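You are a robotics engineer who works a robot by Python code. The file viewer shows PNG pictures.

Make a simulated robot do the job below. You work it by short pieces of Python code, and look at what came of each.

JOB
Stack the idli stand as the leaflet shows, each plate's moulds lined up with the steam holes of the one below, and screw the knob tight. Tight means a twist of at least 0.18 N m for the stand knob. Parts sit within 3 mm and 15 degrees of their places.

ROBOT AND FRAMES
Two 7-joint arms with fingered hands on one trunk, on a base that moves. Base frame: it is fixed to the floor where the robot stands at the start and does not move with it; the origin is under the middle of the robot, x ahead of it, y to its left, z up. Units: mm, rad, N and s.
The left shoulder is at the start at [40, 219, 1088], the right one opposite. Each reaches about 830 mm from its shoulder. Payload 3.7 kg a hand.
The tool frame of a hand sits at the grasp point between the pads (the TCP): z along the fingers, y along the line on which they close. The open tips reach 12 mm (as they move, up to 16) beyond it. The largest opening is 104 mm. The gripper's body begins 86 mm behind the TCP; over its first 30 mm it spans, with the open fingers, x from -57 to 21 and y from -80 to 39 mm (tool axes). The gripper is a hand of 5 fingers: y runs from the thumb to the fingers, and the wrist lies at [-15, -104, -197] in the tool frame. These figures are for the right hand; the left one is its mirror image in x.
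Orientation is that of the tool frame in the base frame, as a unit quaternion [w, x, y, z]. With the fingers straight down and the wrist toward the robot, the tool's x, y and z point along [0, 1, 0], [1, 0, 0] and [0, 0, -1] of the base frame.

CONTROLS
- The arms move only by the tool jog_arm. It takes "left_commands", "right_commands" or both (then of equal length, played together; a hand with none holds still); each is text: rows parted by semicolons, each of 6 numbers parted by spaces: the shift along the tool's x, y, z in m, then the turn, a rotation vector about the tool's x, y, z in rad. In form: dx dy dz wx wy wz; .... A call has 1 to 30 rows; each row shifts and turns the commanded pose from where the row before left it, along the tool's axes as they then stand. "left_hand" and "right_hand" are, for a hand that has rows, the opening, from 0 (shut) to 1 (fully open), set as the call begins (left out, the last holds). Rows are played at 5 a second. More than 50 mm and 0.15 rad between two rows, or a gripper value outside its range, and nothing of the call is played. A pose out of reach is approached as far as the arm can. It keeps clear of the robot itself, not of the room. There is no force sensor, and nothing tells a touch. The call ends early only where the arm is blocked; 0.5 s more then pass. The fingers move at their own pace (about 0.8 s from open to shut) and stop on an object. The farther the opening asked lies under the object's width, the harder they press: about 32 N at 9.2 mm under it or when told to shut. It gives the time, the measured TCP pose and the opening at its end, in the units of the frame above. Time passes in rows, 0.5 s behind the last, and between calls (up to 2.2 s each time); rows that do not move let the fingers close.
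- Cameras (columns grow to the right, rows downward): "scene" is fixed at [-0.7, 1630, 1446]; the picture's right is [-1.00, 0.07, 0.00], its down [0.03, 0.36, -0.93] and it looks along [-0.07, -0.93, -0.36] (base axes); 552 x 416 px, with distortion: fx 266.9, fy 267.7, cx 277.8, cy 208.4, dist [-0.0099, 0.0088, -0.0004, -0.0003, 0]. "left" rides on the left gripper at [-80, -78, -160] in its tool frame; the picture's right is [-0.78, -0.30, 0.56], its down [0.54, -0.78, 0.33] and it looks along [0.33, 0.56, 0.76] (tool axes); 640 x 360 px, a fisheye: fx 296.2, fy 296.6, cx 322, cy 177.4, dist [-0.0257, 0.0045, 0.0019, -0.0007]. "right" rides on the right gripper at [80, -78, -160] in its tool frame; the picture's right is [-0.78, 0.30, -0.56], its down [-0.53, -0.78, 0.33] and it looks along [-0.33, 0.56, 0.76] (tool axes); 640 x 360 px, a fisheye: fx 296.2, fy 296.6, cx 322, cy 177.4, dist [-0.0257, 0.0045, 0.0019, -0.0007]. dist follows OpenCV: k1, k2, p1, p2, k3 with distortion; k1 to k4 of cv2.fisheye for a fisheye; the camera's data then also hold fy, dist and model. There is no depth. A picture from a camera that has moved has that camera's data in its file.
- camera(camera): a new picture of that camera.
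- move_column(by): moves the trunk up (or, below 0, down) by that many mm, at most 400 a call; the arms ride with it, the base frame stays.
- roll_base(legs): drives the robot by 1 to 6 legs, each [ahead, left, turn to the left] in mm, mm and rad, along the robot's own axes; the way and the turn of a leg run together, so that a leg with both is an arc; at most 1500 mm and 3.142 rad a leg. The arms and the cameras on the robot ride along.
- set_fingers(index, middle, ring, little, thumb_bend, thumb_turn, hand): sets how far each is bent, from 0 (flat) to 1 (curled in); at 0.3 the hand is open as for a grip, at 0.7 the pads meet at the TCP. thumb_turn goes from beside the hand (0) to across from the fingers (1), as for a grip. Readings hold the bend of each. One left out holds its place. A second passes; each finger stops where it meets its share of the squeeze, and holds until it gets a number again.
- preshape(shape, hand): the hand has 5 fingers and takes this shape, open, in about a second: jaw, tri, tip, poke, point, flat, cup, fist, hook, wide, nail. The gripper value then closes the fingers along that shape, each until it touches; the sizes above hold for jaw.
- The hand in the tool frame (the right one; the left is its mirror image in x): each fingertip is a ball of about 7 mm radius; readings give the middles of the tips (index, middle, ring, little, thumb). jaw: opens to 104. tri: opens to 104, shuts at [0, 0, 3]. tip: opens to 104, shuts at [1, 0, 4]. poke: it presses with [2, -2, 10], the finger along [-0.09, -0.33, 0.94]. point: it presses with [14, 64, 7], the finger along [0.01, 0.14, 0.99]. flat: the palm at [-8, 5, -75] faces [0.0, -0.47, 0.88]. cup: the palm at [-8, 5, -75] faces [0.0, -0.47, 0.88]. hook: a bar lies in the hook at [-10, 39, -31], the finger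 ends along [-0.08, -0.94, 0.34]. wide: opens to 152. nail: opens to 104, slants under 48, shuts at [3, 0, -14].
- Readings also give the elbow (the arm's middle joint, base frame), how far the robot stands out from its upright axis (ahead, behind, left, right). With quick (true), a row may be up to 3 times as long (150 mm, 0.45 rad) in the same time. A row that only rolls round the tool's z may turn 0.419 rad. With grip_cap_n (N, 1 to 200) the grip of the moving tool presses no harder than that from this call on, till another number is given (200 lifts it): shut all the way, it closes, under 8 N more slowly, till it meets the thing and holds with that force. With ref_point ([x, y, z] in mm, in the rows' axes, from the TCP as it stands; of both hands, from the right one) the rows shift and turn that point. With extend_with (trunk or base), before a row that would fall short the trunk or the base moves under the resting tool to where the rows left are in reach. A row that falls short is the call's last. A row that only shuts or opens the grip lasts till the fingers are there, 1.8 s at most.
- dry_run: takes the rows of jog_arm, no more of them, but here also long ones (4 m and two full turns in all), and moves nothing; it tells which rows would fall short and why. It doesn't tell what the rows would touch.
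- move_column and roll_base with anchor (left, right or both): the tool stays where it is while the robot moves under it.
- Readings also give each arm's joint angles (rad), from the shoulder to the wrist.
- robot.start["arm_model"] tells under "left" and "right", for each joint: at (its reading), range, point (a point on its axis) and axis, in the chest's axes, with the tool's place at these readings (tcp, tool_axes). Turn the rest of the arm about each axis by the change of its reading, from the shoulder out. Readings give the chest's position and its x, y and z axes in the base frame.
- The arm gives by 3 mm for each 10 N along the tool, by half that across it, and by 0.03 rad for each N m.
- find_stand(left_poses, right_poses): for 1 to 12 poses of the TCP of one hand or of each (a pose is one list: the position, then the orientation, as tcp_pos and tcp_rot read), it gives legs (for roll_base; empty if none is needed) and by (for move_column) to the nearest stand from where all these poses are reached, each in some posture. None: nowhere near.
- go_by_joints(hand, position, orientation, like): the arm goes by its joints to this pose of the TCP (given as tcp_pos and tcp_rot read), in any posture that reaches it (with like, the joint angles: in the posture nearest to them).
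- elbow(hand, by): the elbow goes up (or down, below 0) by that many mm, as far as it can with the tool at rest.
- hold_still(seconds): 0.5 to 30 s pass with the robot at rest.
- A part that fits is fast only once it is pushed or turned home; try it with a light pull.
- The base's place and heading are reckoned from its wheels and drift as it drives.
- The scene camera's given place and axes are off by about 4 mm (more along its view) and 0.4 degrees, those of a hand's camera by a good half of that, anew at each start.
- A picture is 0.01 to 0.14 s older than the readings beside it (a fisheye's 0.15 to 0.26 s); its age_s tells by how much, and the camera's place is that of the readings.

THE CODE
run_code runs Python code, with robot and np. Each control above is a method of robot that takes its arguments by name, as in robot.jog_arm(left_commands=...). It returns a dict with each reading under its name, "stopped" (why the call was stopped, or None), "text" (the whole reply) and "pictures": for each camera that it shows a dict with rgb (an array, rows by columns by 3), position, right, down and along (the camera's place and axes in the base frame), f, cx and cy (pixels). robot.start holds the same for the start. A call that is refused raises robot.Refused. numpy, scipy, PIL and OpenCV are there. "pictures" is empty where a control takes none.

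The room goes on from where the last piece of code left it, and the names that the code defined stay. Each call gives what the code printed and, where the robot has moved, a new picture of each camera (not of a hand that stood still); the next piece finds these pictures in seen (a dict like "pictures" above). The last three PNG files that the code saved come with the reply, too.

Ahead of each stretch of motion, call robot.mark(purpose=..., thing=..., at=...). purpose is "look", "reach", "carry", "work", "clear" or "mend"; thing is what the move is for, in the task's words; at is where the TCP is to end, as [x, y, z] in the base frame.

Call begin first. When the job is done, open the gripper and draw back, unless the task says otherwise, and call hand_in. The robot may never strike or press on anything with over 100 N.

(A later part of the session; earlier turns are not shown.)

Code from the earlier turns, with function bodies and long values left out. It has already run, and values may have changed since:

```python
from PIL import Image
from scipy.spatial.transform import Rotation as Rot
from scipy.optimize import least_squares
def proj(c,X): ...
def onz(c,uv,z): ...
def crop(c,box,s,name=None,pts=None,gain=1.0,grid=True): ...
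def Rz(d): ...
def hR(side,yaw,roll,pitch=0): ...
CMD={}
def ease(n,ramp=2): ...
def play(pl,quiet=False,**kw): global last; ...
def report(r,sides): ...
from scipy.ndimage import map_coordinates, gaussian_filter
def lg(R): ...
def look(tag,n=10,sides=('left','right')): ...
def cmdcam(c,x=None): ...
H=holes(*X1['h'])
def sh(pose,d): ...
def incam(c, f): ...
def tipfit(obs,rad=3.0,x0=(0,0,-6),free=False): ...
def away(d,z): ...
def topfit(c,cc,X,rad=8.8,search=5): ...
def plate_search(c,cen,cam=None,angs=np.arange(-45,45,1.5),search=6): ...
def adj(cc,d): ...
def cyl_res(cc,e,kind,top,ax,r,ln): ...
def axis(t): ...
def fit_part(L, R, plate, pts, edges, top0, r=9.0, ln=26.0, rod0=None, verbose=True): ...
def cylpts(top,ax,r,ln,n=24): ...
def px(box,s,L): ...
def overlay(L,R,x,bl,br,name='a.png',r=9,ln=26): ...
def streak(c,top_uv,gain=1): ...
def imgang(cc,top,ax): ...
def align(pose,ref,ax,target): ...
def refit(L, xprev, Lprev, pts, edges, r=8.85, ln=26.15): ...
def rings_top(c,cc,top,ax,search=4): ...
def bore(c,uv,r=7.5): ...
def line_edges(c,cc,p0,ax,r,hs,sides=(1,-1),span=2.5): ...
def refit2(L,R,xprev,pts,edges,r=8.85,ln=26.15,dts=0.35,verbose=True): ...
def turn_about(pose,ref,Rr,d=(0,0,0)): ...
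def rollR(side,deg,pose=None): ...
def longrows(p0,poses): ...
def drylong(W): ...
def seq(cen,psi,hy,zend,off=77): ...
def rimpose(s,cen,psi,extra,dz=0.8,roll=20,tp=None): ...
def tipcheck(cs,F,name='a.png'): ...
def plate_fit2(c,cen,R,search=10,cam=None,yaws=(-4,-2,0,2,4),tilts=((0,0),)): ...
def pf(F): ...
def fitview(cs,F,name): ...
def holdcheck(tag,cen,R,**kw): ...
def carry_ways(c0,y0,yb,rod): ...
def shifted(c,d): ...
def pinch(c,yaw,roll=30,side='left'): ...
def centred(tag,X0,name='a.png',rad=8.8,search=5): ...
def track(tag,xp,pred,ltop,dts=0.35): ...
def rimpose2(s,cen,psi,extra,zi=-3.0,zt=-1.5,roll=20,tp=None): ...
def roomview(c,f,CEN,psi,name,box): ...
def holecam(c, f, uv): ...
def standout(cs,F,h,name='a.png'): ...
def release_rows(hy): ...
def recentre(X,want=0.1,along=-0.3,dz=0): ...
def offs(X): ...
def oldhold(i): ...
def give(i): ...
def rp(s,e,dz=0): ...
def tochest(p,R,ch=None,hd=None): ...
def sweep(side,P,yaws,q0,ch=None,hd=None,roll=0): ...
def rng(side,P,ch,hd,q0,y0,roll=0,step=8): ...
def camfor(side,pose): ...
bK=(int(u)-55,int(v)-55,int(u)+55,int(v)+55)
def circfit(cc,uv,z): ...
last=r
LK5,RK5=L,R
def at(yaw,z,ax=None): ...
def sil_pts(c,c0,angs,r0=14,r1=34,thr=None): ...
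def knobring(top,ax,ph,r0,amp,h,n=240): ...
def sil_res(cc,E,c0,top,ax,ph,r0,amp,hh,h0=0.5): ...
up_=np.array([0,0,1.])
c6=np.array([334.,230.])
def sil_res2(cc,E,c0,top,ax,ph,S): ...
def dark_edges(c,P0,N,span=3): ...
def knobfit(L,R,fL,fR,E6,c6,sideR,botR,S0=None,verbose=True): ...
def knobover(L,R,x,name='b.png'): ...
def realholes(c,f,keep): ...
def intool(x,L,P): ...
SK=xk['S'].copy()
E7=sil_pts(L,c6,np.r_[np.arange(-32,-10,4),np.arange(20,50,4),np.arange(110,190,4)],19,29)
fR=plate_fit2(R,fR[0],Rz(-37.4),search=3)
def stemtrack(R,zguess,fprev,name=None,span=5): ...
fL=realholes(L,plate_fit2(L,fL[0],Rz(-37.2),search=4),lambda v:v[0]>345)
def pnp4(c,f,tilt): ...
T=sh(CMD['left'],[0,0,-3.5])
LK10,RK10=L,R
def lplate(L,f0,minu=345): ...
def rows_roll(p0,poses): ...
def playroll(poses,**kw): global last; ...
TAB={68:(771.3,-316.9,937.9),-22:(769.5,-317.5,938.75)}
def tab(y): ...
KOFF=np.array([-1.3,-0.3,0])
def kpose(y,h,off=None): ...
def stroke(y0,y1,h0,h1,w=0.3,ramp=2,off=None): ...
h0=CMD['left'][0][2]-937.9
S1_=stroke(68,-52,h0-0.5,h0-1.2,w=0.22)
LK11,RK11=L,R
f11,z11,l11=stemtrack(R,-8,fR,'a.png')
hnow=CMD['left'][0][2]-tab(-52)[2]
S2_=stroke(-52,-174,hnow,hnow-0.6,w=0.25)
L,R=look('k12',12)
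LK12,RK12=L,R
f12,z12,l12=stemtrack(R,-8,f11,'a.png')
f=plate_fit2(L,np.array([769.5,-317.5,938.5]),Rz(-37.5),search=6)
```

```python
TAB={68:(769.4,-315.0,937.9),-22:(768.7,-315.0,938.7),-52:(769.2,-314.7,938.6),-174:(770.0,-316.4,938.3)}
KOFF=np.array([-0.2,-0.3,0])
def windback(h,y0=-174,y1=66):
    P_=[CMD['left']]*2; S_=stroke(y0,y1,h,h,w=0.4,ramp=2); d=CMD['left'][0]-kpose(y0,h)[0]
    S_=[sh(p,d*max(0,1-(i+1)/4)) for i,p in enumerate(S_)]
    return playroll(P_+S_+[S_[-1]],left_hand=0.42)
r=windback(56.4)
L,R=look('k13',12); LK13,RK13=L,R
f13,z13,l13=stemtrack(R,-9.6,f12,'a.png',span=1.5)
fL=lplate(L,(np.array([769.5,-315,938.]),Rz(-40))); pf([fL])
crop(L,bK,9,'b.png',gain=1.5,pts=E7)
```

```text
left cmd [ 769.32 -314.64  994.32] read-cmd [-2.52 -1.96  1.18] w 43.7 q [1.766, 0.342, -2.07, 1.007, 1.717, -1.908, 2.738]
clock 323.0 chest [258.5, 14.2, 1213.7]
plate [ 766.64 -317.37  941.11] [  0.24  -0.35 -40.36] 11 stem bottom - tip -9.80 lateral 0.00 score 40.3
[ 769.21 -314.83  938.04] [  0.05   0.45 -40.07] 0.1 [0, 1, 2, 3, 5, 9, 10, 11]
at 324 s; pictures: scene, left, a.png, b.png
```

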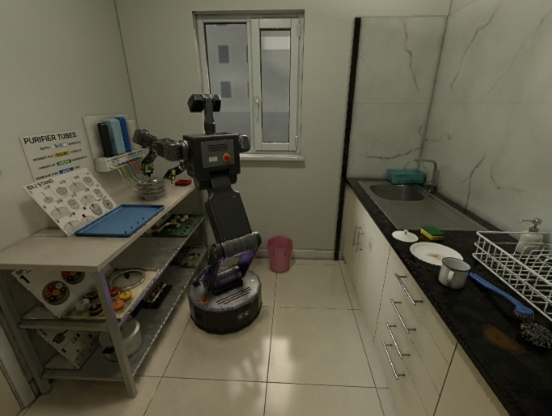

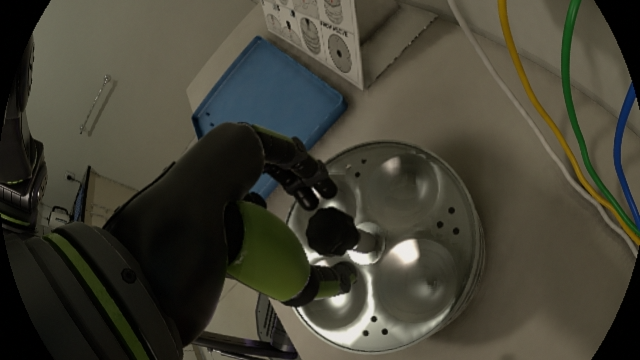

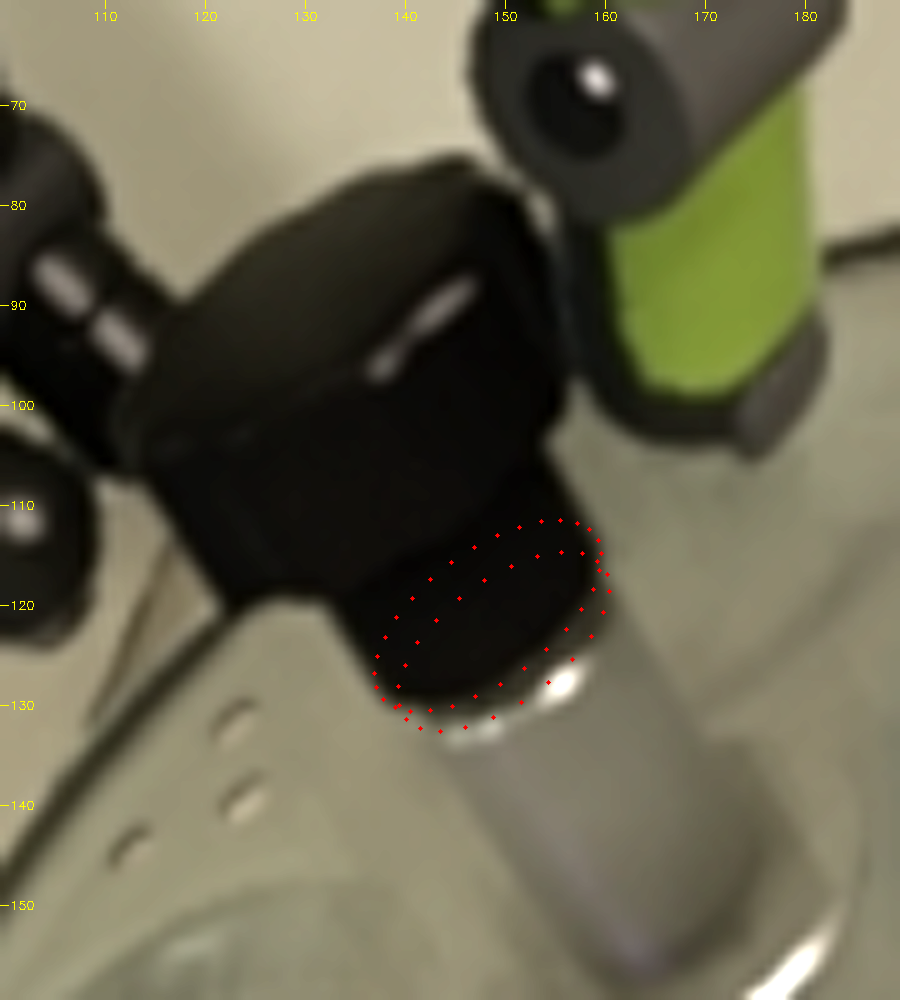

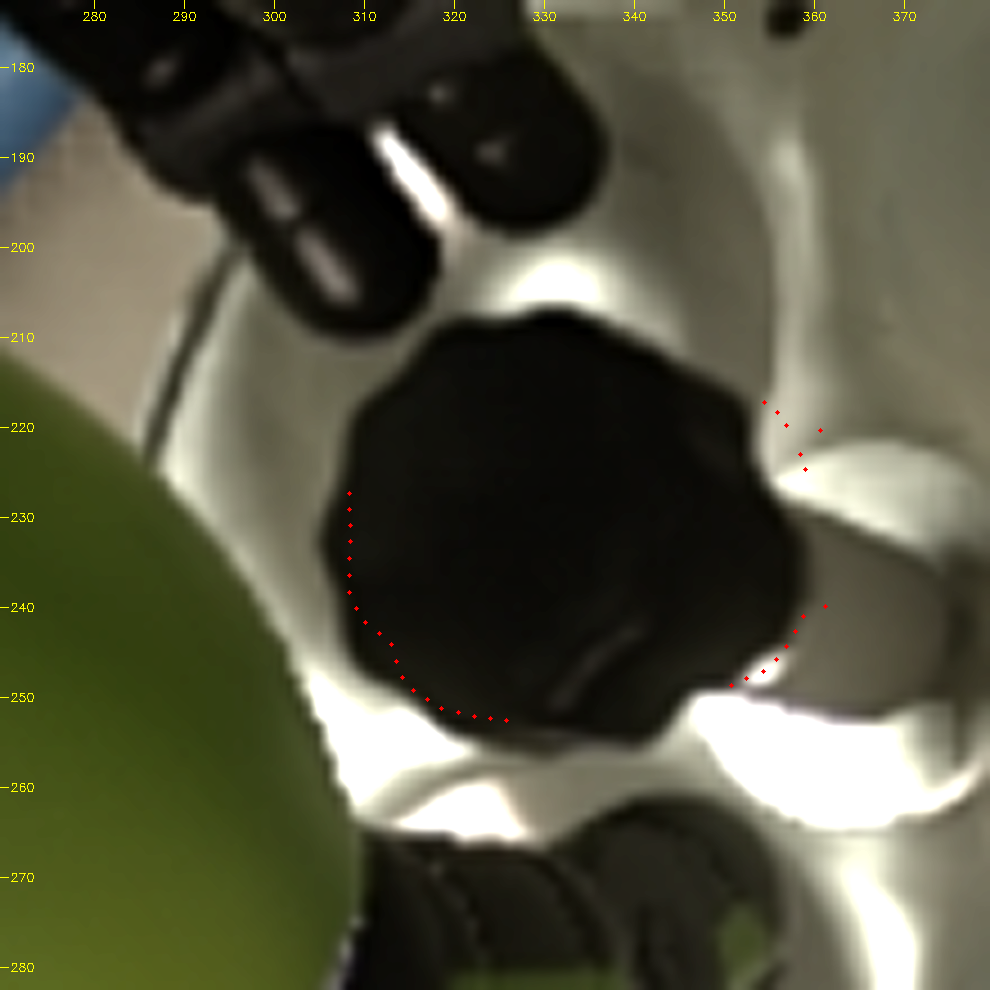

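```python
def turn(h,dh,y0=66,y1=-174,cap=7,w=0.33,hold=3):
    S_=stroke(y0,y1,h,h+dh,w=w,ramp=2)
    return playroll([kpose(y0,h)]*hold+S_,left_hand=0.0,grip_cap_n=cap)
r=turn(56.4,-1.0)
L,R=look('k14',8); LK14,RK14=L,R
f14,z14,l14=stemtrack(R,-10.4,f13,span=1.0)
crop(L,bK,9,'b.png',gain=1.5,pts=E7)
r=windback(55.5)
L,R=look('k15',14); LK15,RK15=L,R
f15,z15,l15=stemtrack(R,-10.5,f14,'a.png',span=1.2)
fL=lplate(L,fL); pf([fL])
```

```text
left cmd [ 769.72 -316.63  993.7 ] read-cmd [-3.02 -1.27  3.  ] w 25.2 q [1.522, 0.609, -1.541, 0.782, 2.171, -1.696, -1.808]
clock 330.6 chest [259.2, 13.3, 1217.6]
plate [ 766.97 -317.84  940.8 ] [  0.24  -0.35 -41.4 ] 10 stem bottom - tip -11.20 lateral -0.25 score 36.6
left cmd [ 769.32 -314.64  993.42] read-cmd [-2.62 -2.86  2.48] w 44.2 q [1.723, 0.353, -2.004, 1.002, 1.656, -1.93, 2.747]
clock 337.8 chest [259.4, 13.3, 1218.7]
plate [ 766.81 -318.03  941.15] [  0.24  -0.35 -41.58] 10 stem bottom - tip -11.00 lateral 0.00 score 47.0
[ 769.36 -315.37  938.32] [  0.05   0.45 -41.6 ] 0.06 [0, 1, 2, 3, 5, 9, 10, 11]
at 339 s; pictures: scene, b.png, a.png
```

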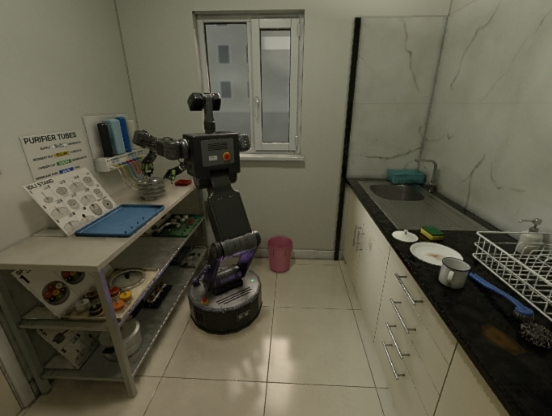

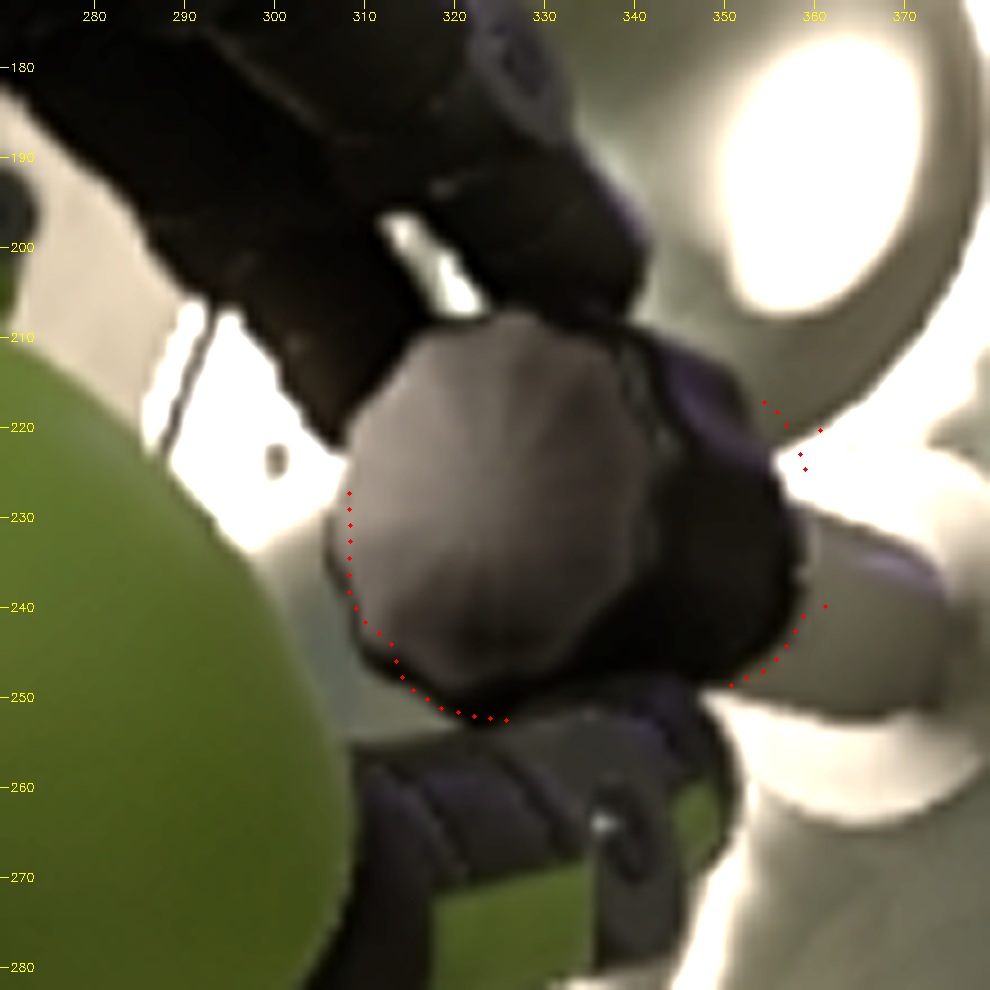

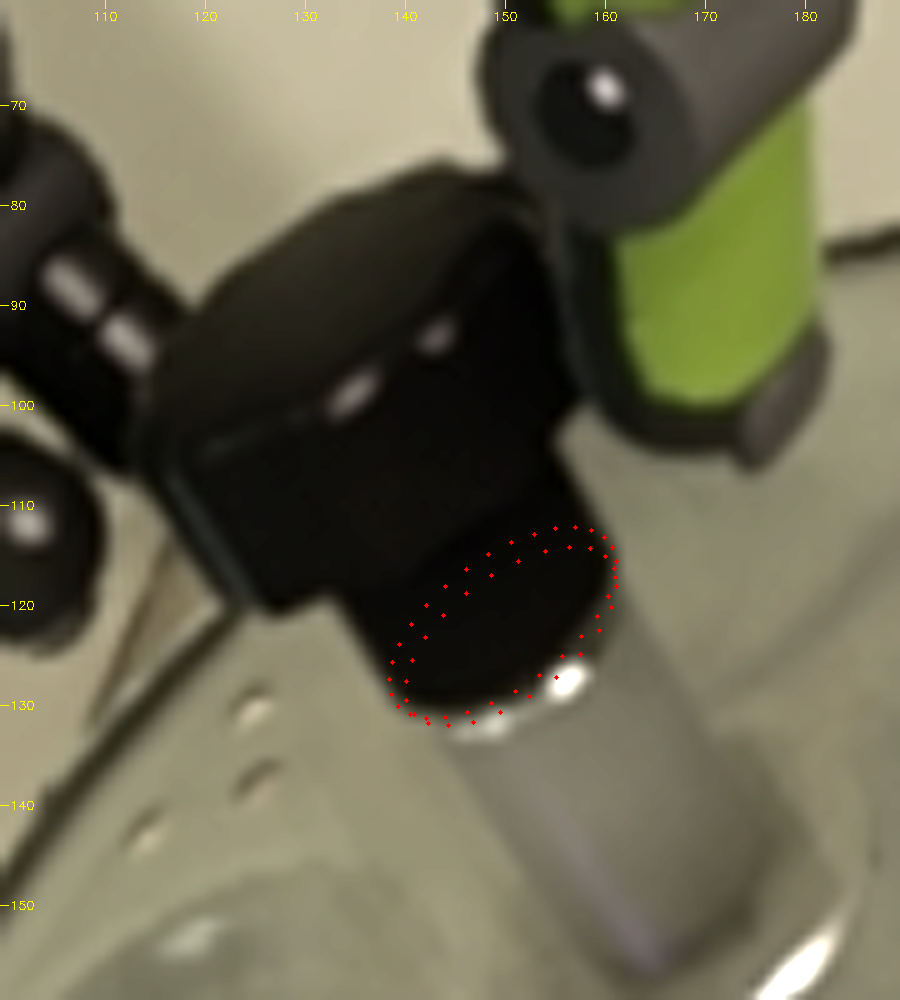

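```python
for k in TAB: TAB[k]=(TAB[k][0],TAB[k][1]-0.4,TAB[k][2]+0.1)
r=turn(55.4,-1.1,cap=7)
L,R=look('k16',8); LK16,RK16=L,R
f16,z16,l16=stemtrack(R,-12,f15,span=1.0)
crop(L,bK,9,'b.png',gain=1.5,pts=E7)
if abs(lg(f16[1])[2]-lg(f15[1])[2])<4:
    r=windback(54.4)
    L,R=look('k17',14); LK17,RK17=L,R
    f17,z17,l17=stemtrack(R,-12,f16,'a.png',span=1.2)
    fL=lplate(L,fL); pf([fL])
    Image.fromarray(np.hstack([crop(c_,(132,108,172,142),16,gain=1.6) for c_ in (RK13,RK15,RK17)])).save('c.png')
```

```text
left cmd [ 769.72 -317.03  992.7 ] read-cmd [-0.12 -2.17  2.4 ] w 23.7 q [1.515, 0.607, -1.536, 0.778, 2.161, -1.693, -1.813]
clock 345.4 chest [258.9, 14.0, 1219.7]
plate [ 769.15 -319.07  940.65] [  0.25  -0.34 -45.75] 10 stem bottom - tip -11.60 lateral -0.25 score 36.2
at 346 s; pictures: scene, left, b.png
```

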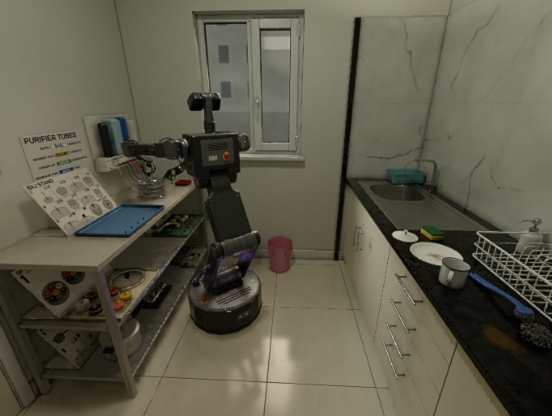

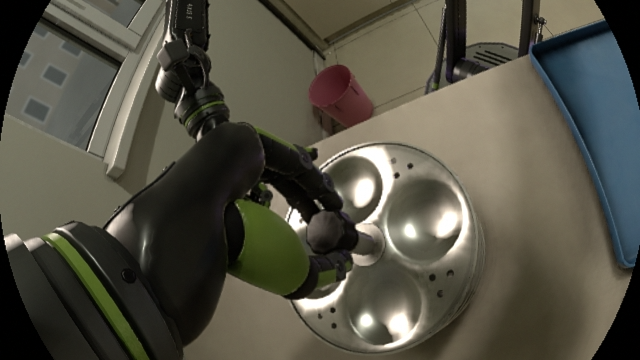

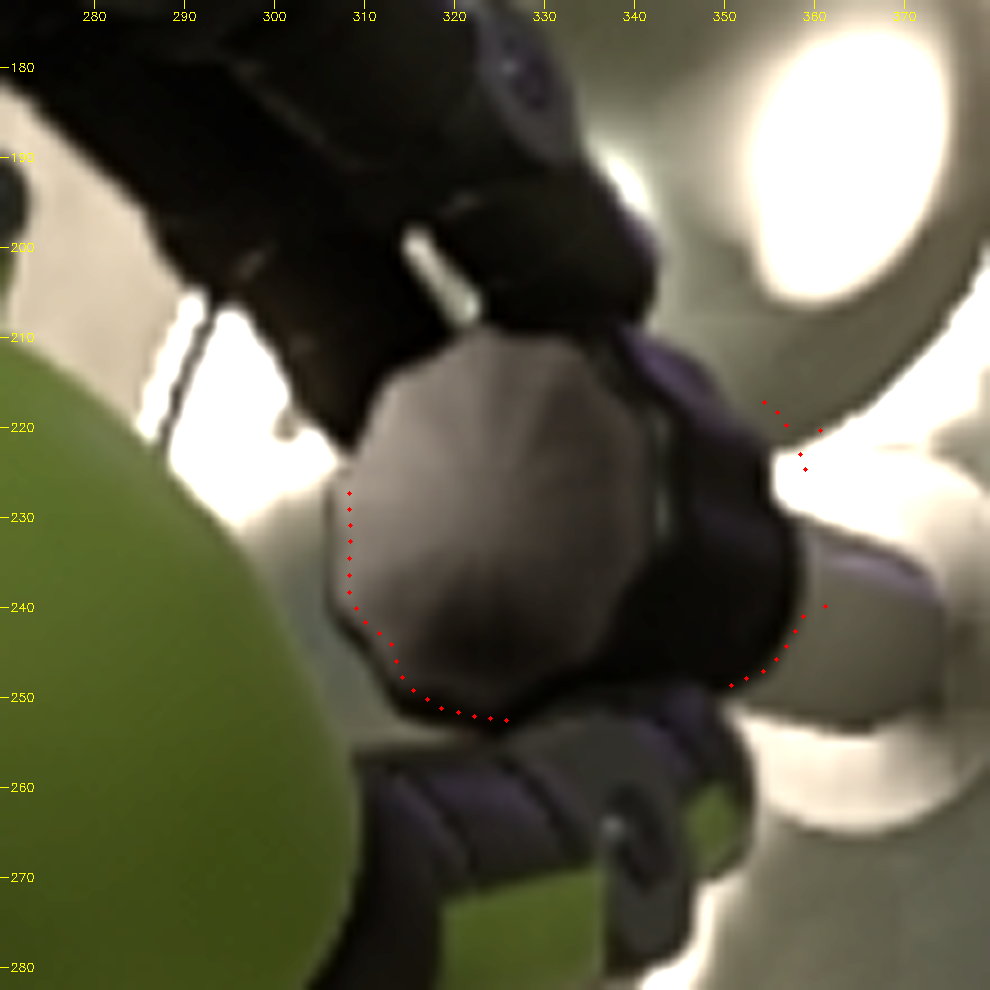

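```python
Image.fromarray(np.hstack([crop(c_,(130,106,172,142),14,gain=1.6) for c_ in (RK12,RK14,RK16)])).save('a.png')
Image.fromarray(np.hstack([crop(c_,(295,195,375,270),8,gain=1.5) for c_ in (LK13,LK14,LK15,LK16)])).resize((1920,450)).save('b.png')
Image.fromarray(np.hstack([crop(c_,(70,60,320,310),3,gain=1.6) for c_ in (RK5,RK16)])).save('c.png')
```

```text
at 346 s; pictures: a.png, b.png, c.png
```

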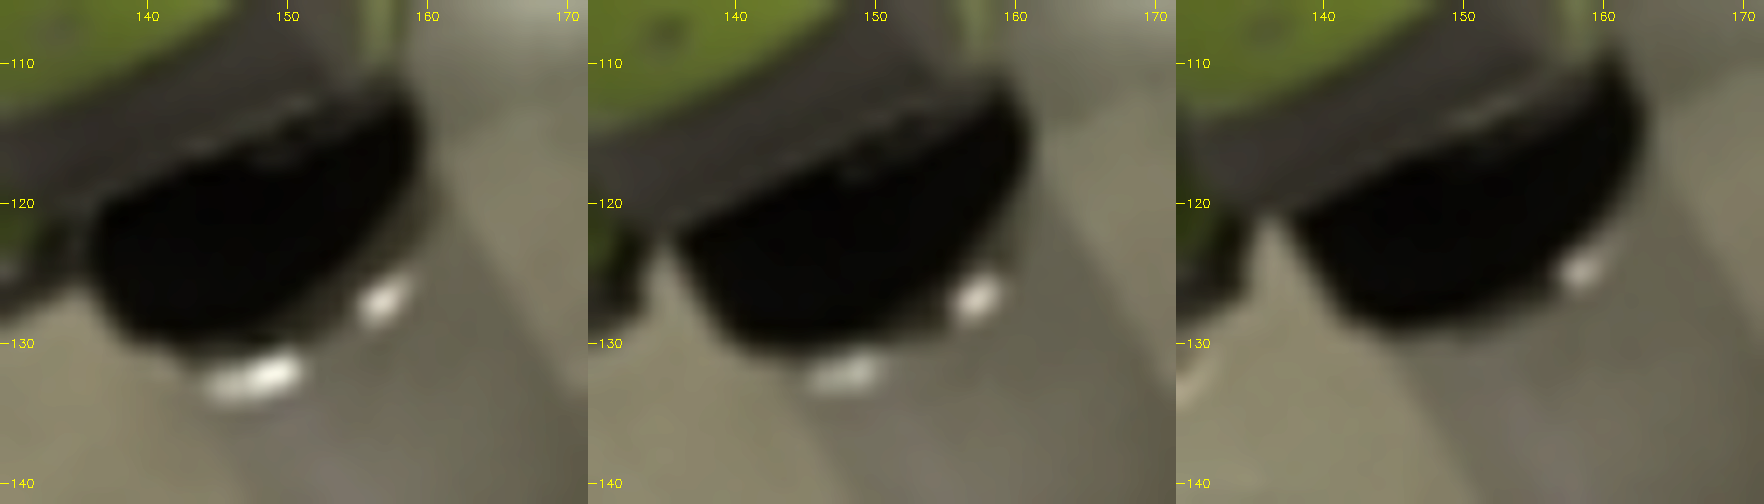

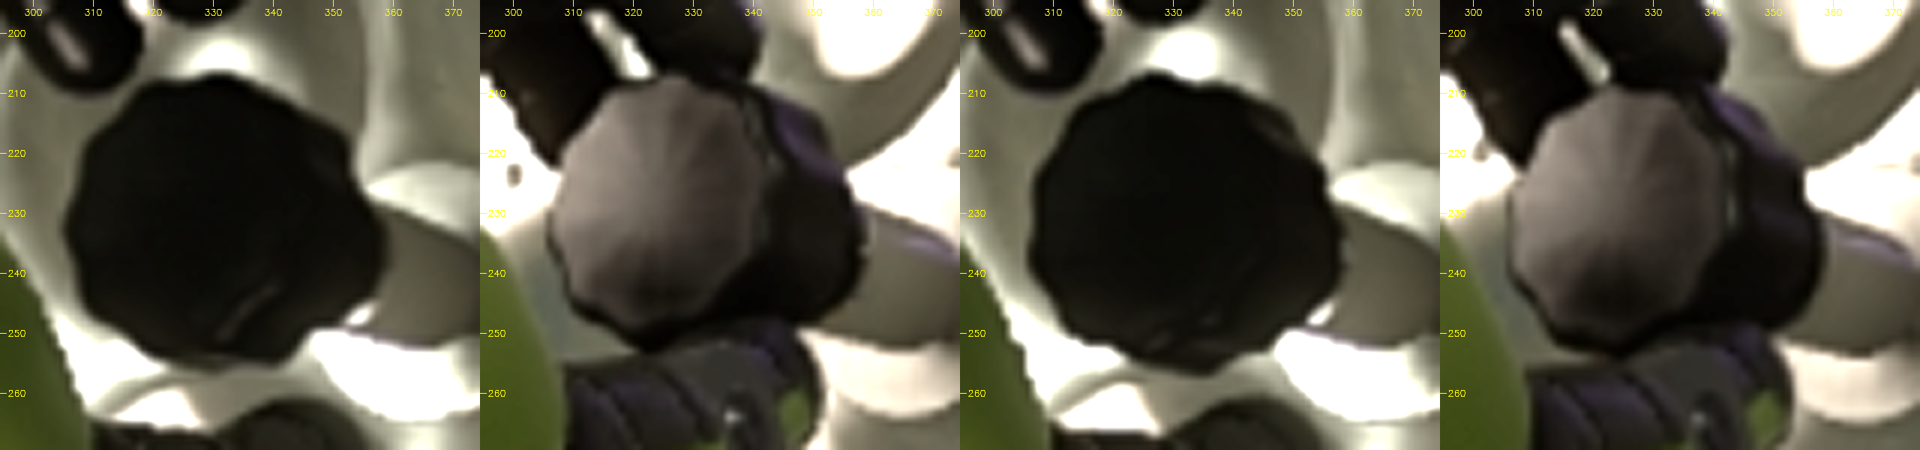

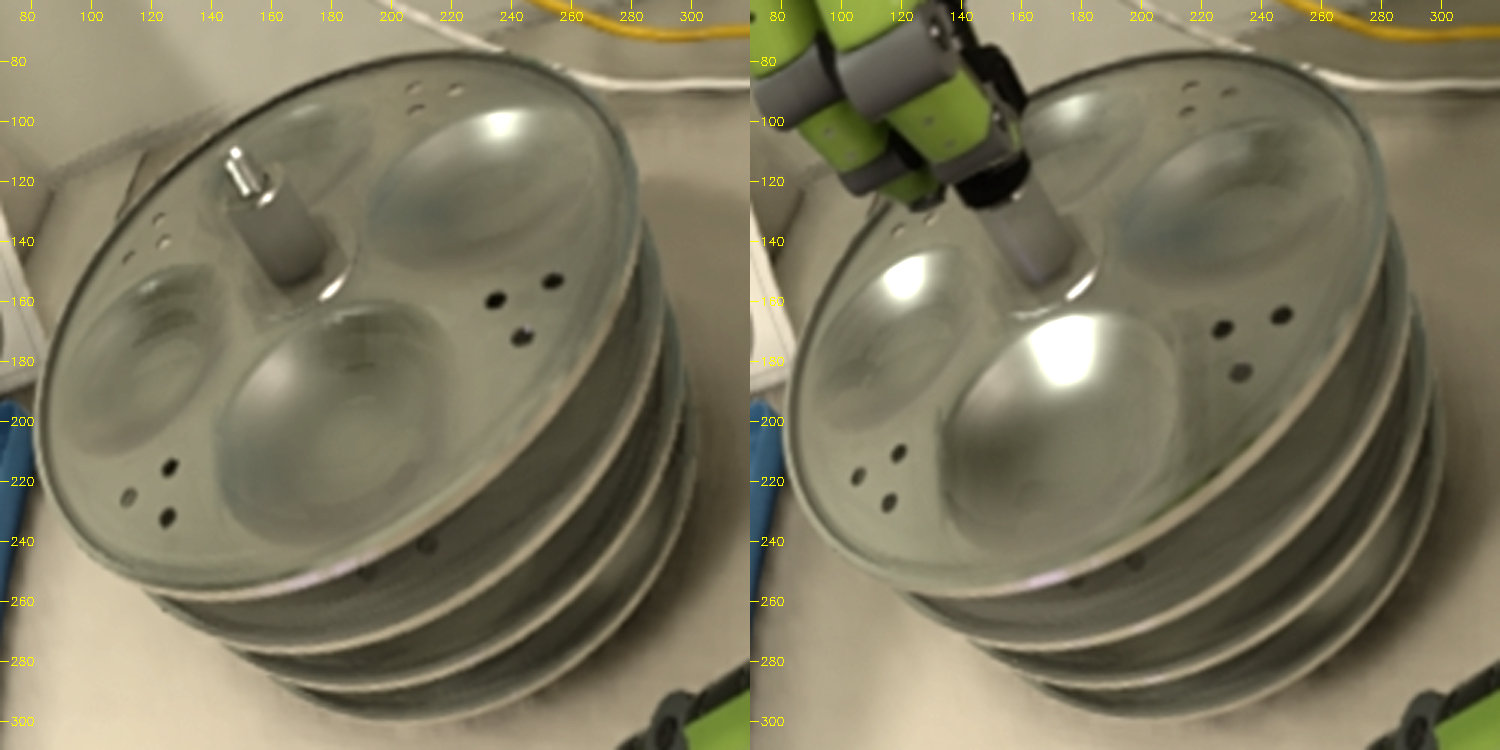

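```python
dxy=f16[0][:2]-f14[0][:2]; print(dxy)
for k in TAB: TAB[k]=(TAB[k][0]+2.1,TAB[k][1]-0.7,TAB[k][2])
r=windback(54.4)
L,R=look('k17',16); LK17,RK17=L,R
f17,z17,l17=stemtrack(R,-12,f16,'a.png',span=1.2)
fL=lplate(L,(np.array([771.4,-316,938.2]),Rz(-45.7))); pf([fL])
Image.fromarray(np.hstack([crop(c_,(132,108,172,142),16,gain=1.6) for c_ in (RK13,RK15,RK17)])).save('c.png')
```

```text
[ 2.18 -1.23]
left cmd [ 771.42 -315.74  992.42] read-cmd [-1.92 -2.46  1.38] w 43.1 q [1.724, 0.346, -2.012, 0.981, 1.66, -1.929, 2.731]
clock 352.7 chest [259.9, 13.9, 1217.7]
plate [ 769.   -318.72  941.24] [  0.25  -0.34 -45.77] 11 stem bottom - tip -11.70 lateral 0.00 score 48.2
[ 770.99 -316.16  937.54] [  0.03   0.46 -45.79] 0.08 [0, 1, 2, 3, 5, 9, 10, 11]
at 353 s; pictures: scene, left, a.png, c.png
```

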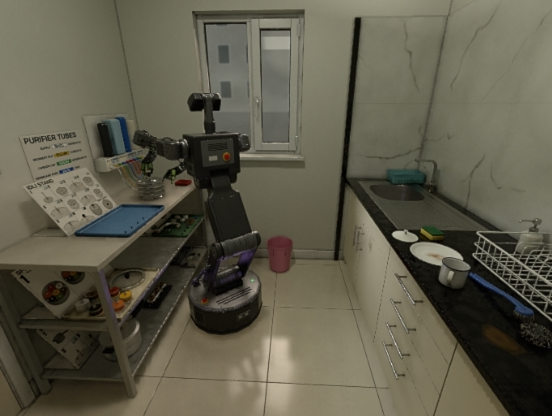

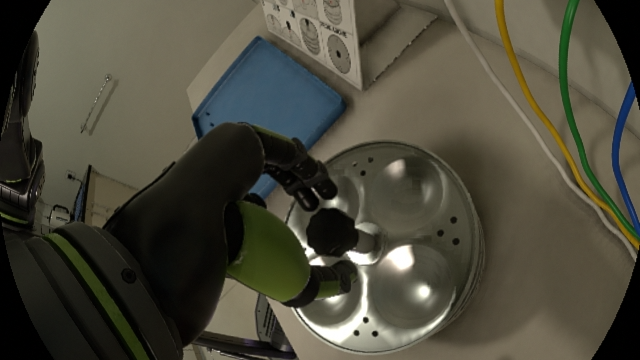

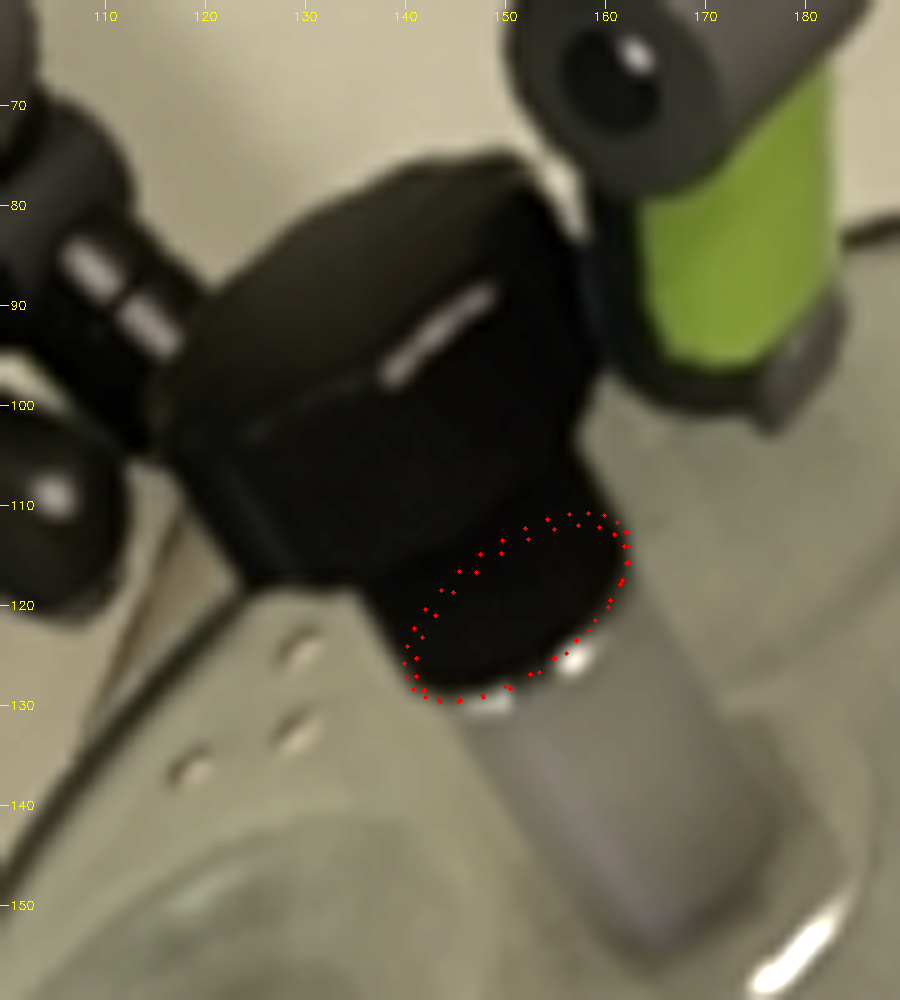

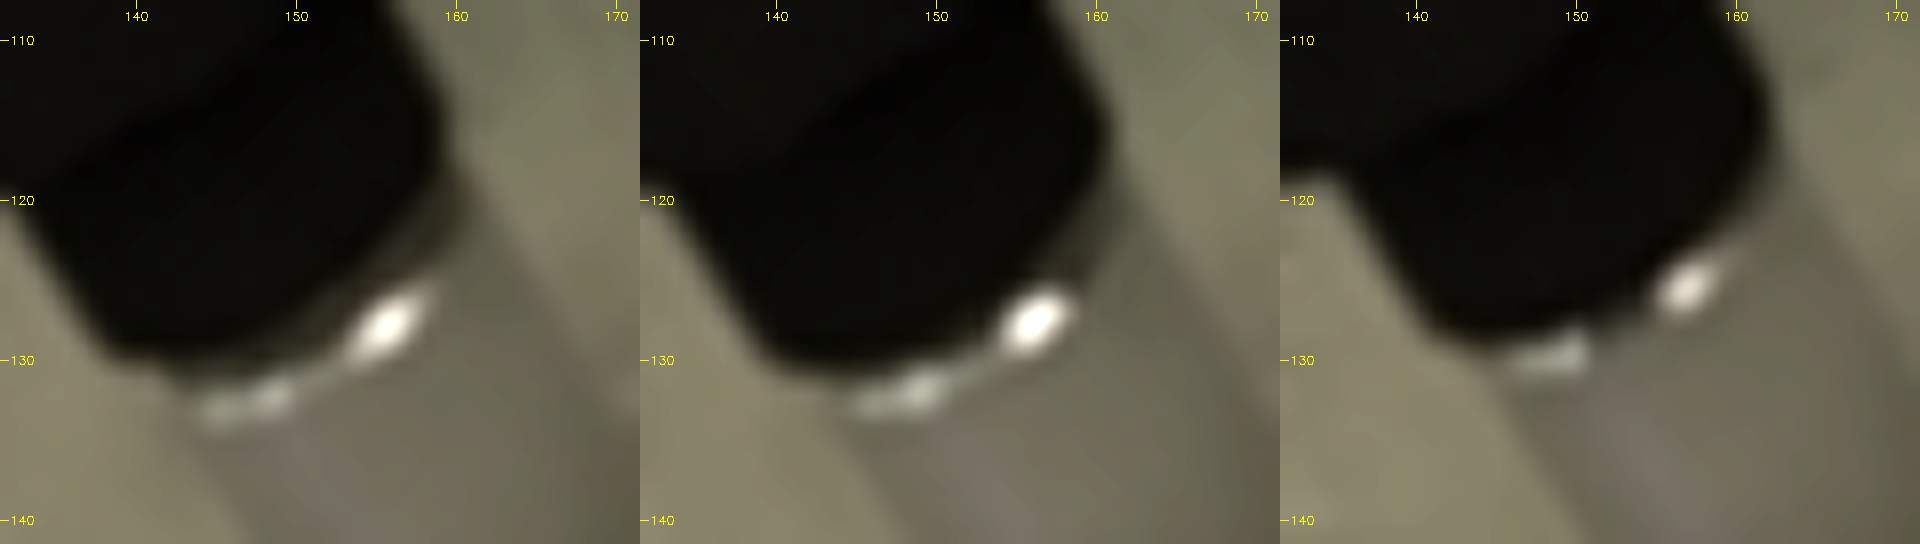

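```python
for k in TAB: TAB[k]=(TAB[k][0]-0.35,TAB[k][1]-0.05,TAB[k][2]-0.3)
def knobphase(L,name=None):
    cc=cmdcam(L); g=gaussian_filter(L['rgb'].astype(float).mean(2),0.5)
    E=sil_pts(L,c6,np.arange(108,196,3),19,31); Rt=L['cmd'][1]; yaw=np.degrees(np.arctan2(Rt[1,1],Rt[0,1])); S=dict(zip(('r0','amp','hh','rs','ln'),SK)); best=None
    for ph in range(0,36,6):
        o_=least_squares(lambda x:sil_res2(cc,E,c6,L['cmd'][0]+Rt@np.r_[x[:2],-3.1],up_,x[2]+yaw,S),[0,-0.3,ph],loss='soft_l1',f_scale=0.2,max_nfev=25)
        if best is None or o_.cost<best.cost: best=o_
    x=best.x; print('knob in hand',x[:2],'phase %.1f'%(x[2]%36),'cost %.2f'%best.cost)
    if name: crop(L,bK,9,name,gain=1.5,pts=np.vstack([E,proj(cc,knobring(L['cmd'][0]+Rt@np.r_[x[:2],-3.1],up_,x[2]+yaw,SK[0],SK[1],0.6,40))]))
    return x[2]%36
for c_ in (LK10,LK11,LK12,LK13,LK14,LK15,LK16,LK17): knobphase(c_)
h=54.5
S_=[kpose(66,h)]*3+stroke(66,-54,h-0.8,h-2.2,w=0.3,ramp=2)
r=playroll(S_,left_hand=0.0,grip_cap_n=10)
L,R=look('k18',14); LK18,RK18=L,R
f18,z18,l18=stemtrack(R,-12.2,f17,'a.png',span=1.2)
knobphase(L,'b.png')
Image.fromarray(np.hstack([crop(c_,(132,108,172,142),16,gain=1.6) for c_ in (RK11,RK17,RK18)])).save('c.png')
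```

```text
knob in hand [-1.07 -0.9 ] phase 17.0 cost 1.30
knob in hand [-1.26  0.3 ] phase 20.1 cost 1.36
knob in hand [-1.41  0.06] phase 20.3 cost 1.31
knob in hand [ 0.86 -0.25] phase 32.7 cost 2.15
knob in hand [0.35 0.78] phase 3.4 cost 0.92
knob in hand [ 0.59 -0.62] phase 11.4 cost 2.60
knob in hand [1.03 0.01] phase 18.4 cost 1.20
knob in hand [ 0.82 -0.71] phase 25.9 cost 2.42
left cmd [ 771.3 -316.   990.7] read-cmd [-2.2 -2.5  3.9] w 22.5 q [1.923, 0.925, -2.124, 1.827, 1.063, -0.93, 1.213]
clock 359.1 chest [259.4, 15.1, 1218.4]
plate [ 768.08 -318.59  940.82] [  0.26  -0.34 -46.48] 10 stem bottom - tip -11.80 lateral 0.00 score 47.0
knob in hand [0.36 0.27] phase 25.8 cost 1.48
at 360 s; pictures: scene, left, a.png, b.png, c.png
```

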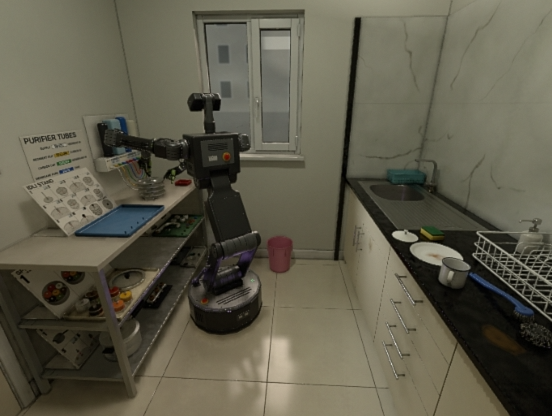

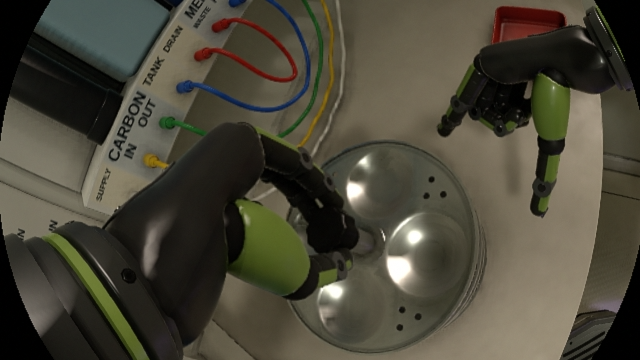

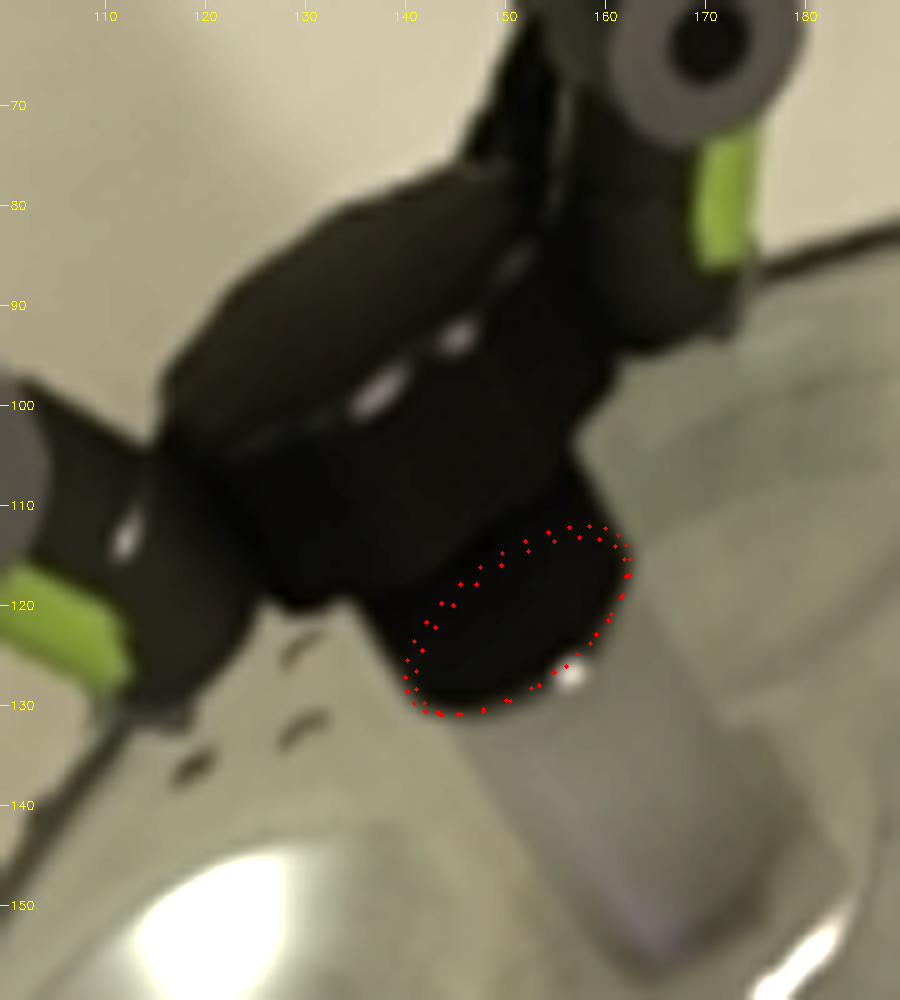

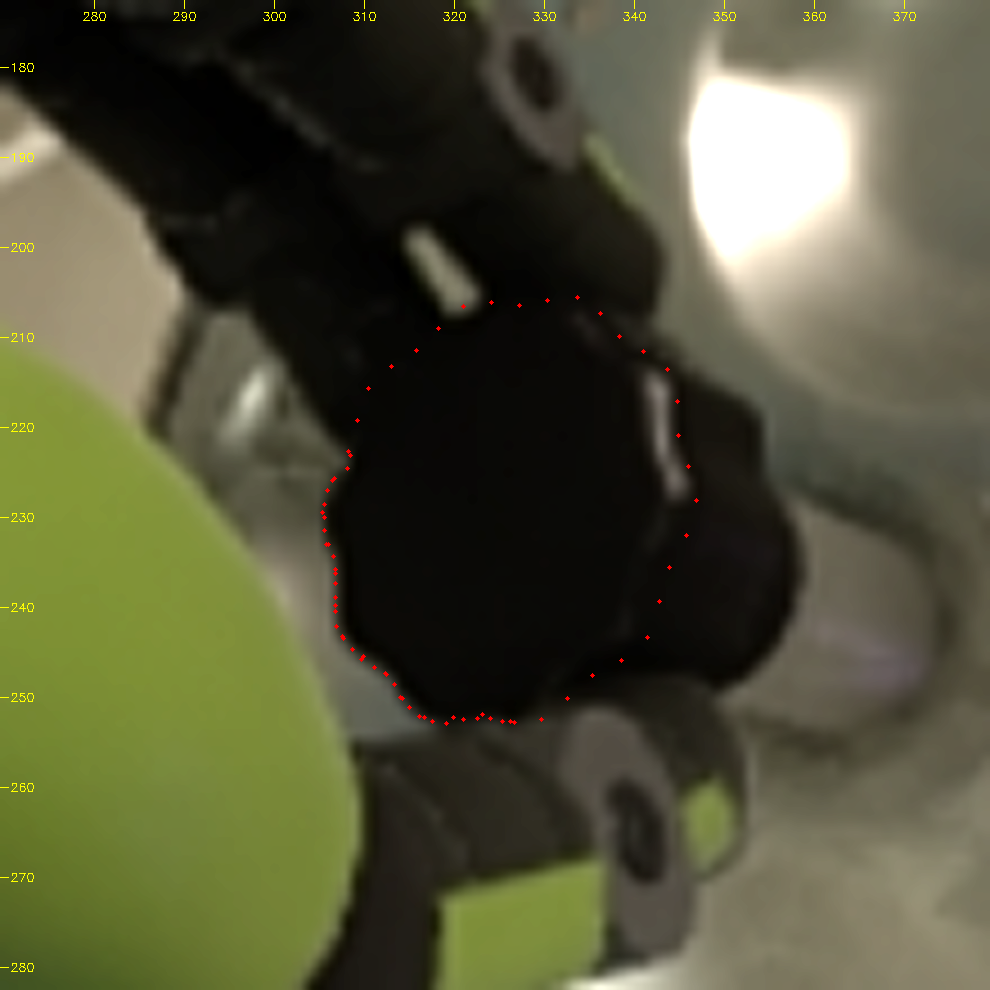

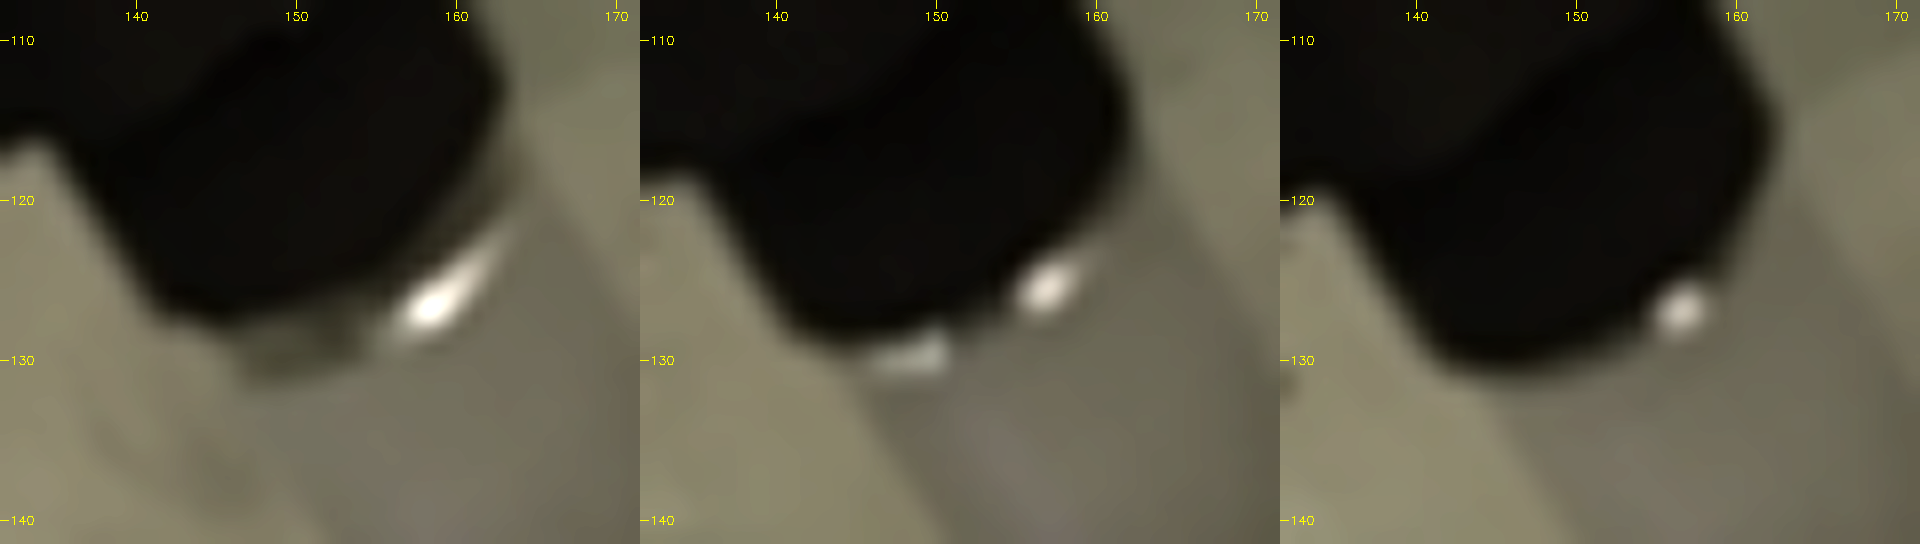

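```python
def lowerangle(c,f,uvs,dz=-30):
    Q=onz(cmdcam(c),np.array(uvs,float),f[0][2]+dz)-f[0]; return np.hypot(Q[:,0],Q[:,1]).round(1),np.degrees(np.arctan2(Q[:,1],Q[:,0])).round(1)
print(np.hypot(H[:3,0],H[:3,1]),np.degrees(np.arctan2(H[:3,1],H[:3,0])))
f5=pnp4(RK5,plate_fit2(RK5,np.array([768.3,-319.4,940.8]),Rz(-37.5),search=4),[0.1,-0.4]); pf([f5])
print(lowerangle(RK5,f5,[(211.8,241.2),(191.3,250)]))
print(lowerangle(RK16,f16,[(197.7,246.5),(177.7,253)]),lg(f16[1]))
Image.fromarray(np.hstack([crop(c_,(150,215,240,300),7,gain=2.5) for c_ in (RK5,RK16,RK18)])).save('a.png')
```

```text
[62.01 73.47 73.47] [ 0.    6.28 -6.28]
[ 768.09 -319.6   940.88] [  0.23  -0.35 -37.5 ] 0.2 [0, 1, 4, 5, 6, 7, 8, 9, 10, 11]
(array([74. , 73.8]), array([-168.5,  178.8]))
(array([73.9, 74.5]), array([-176.8,  170.5])) [  0.25  -0.34 -45.75]
at 360 s; pictures: a.png
```

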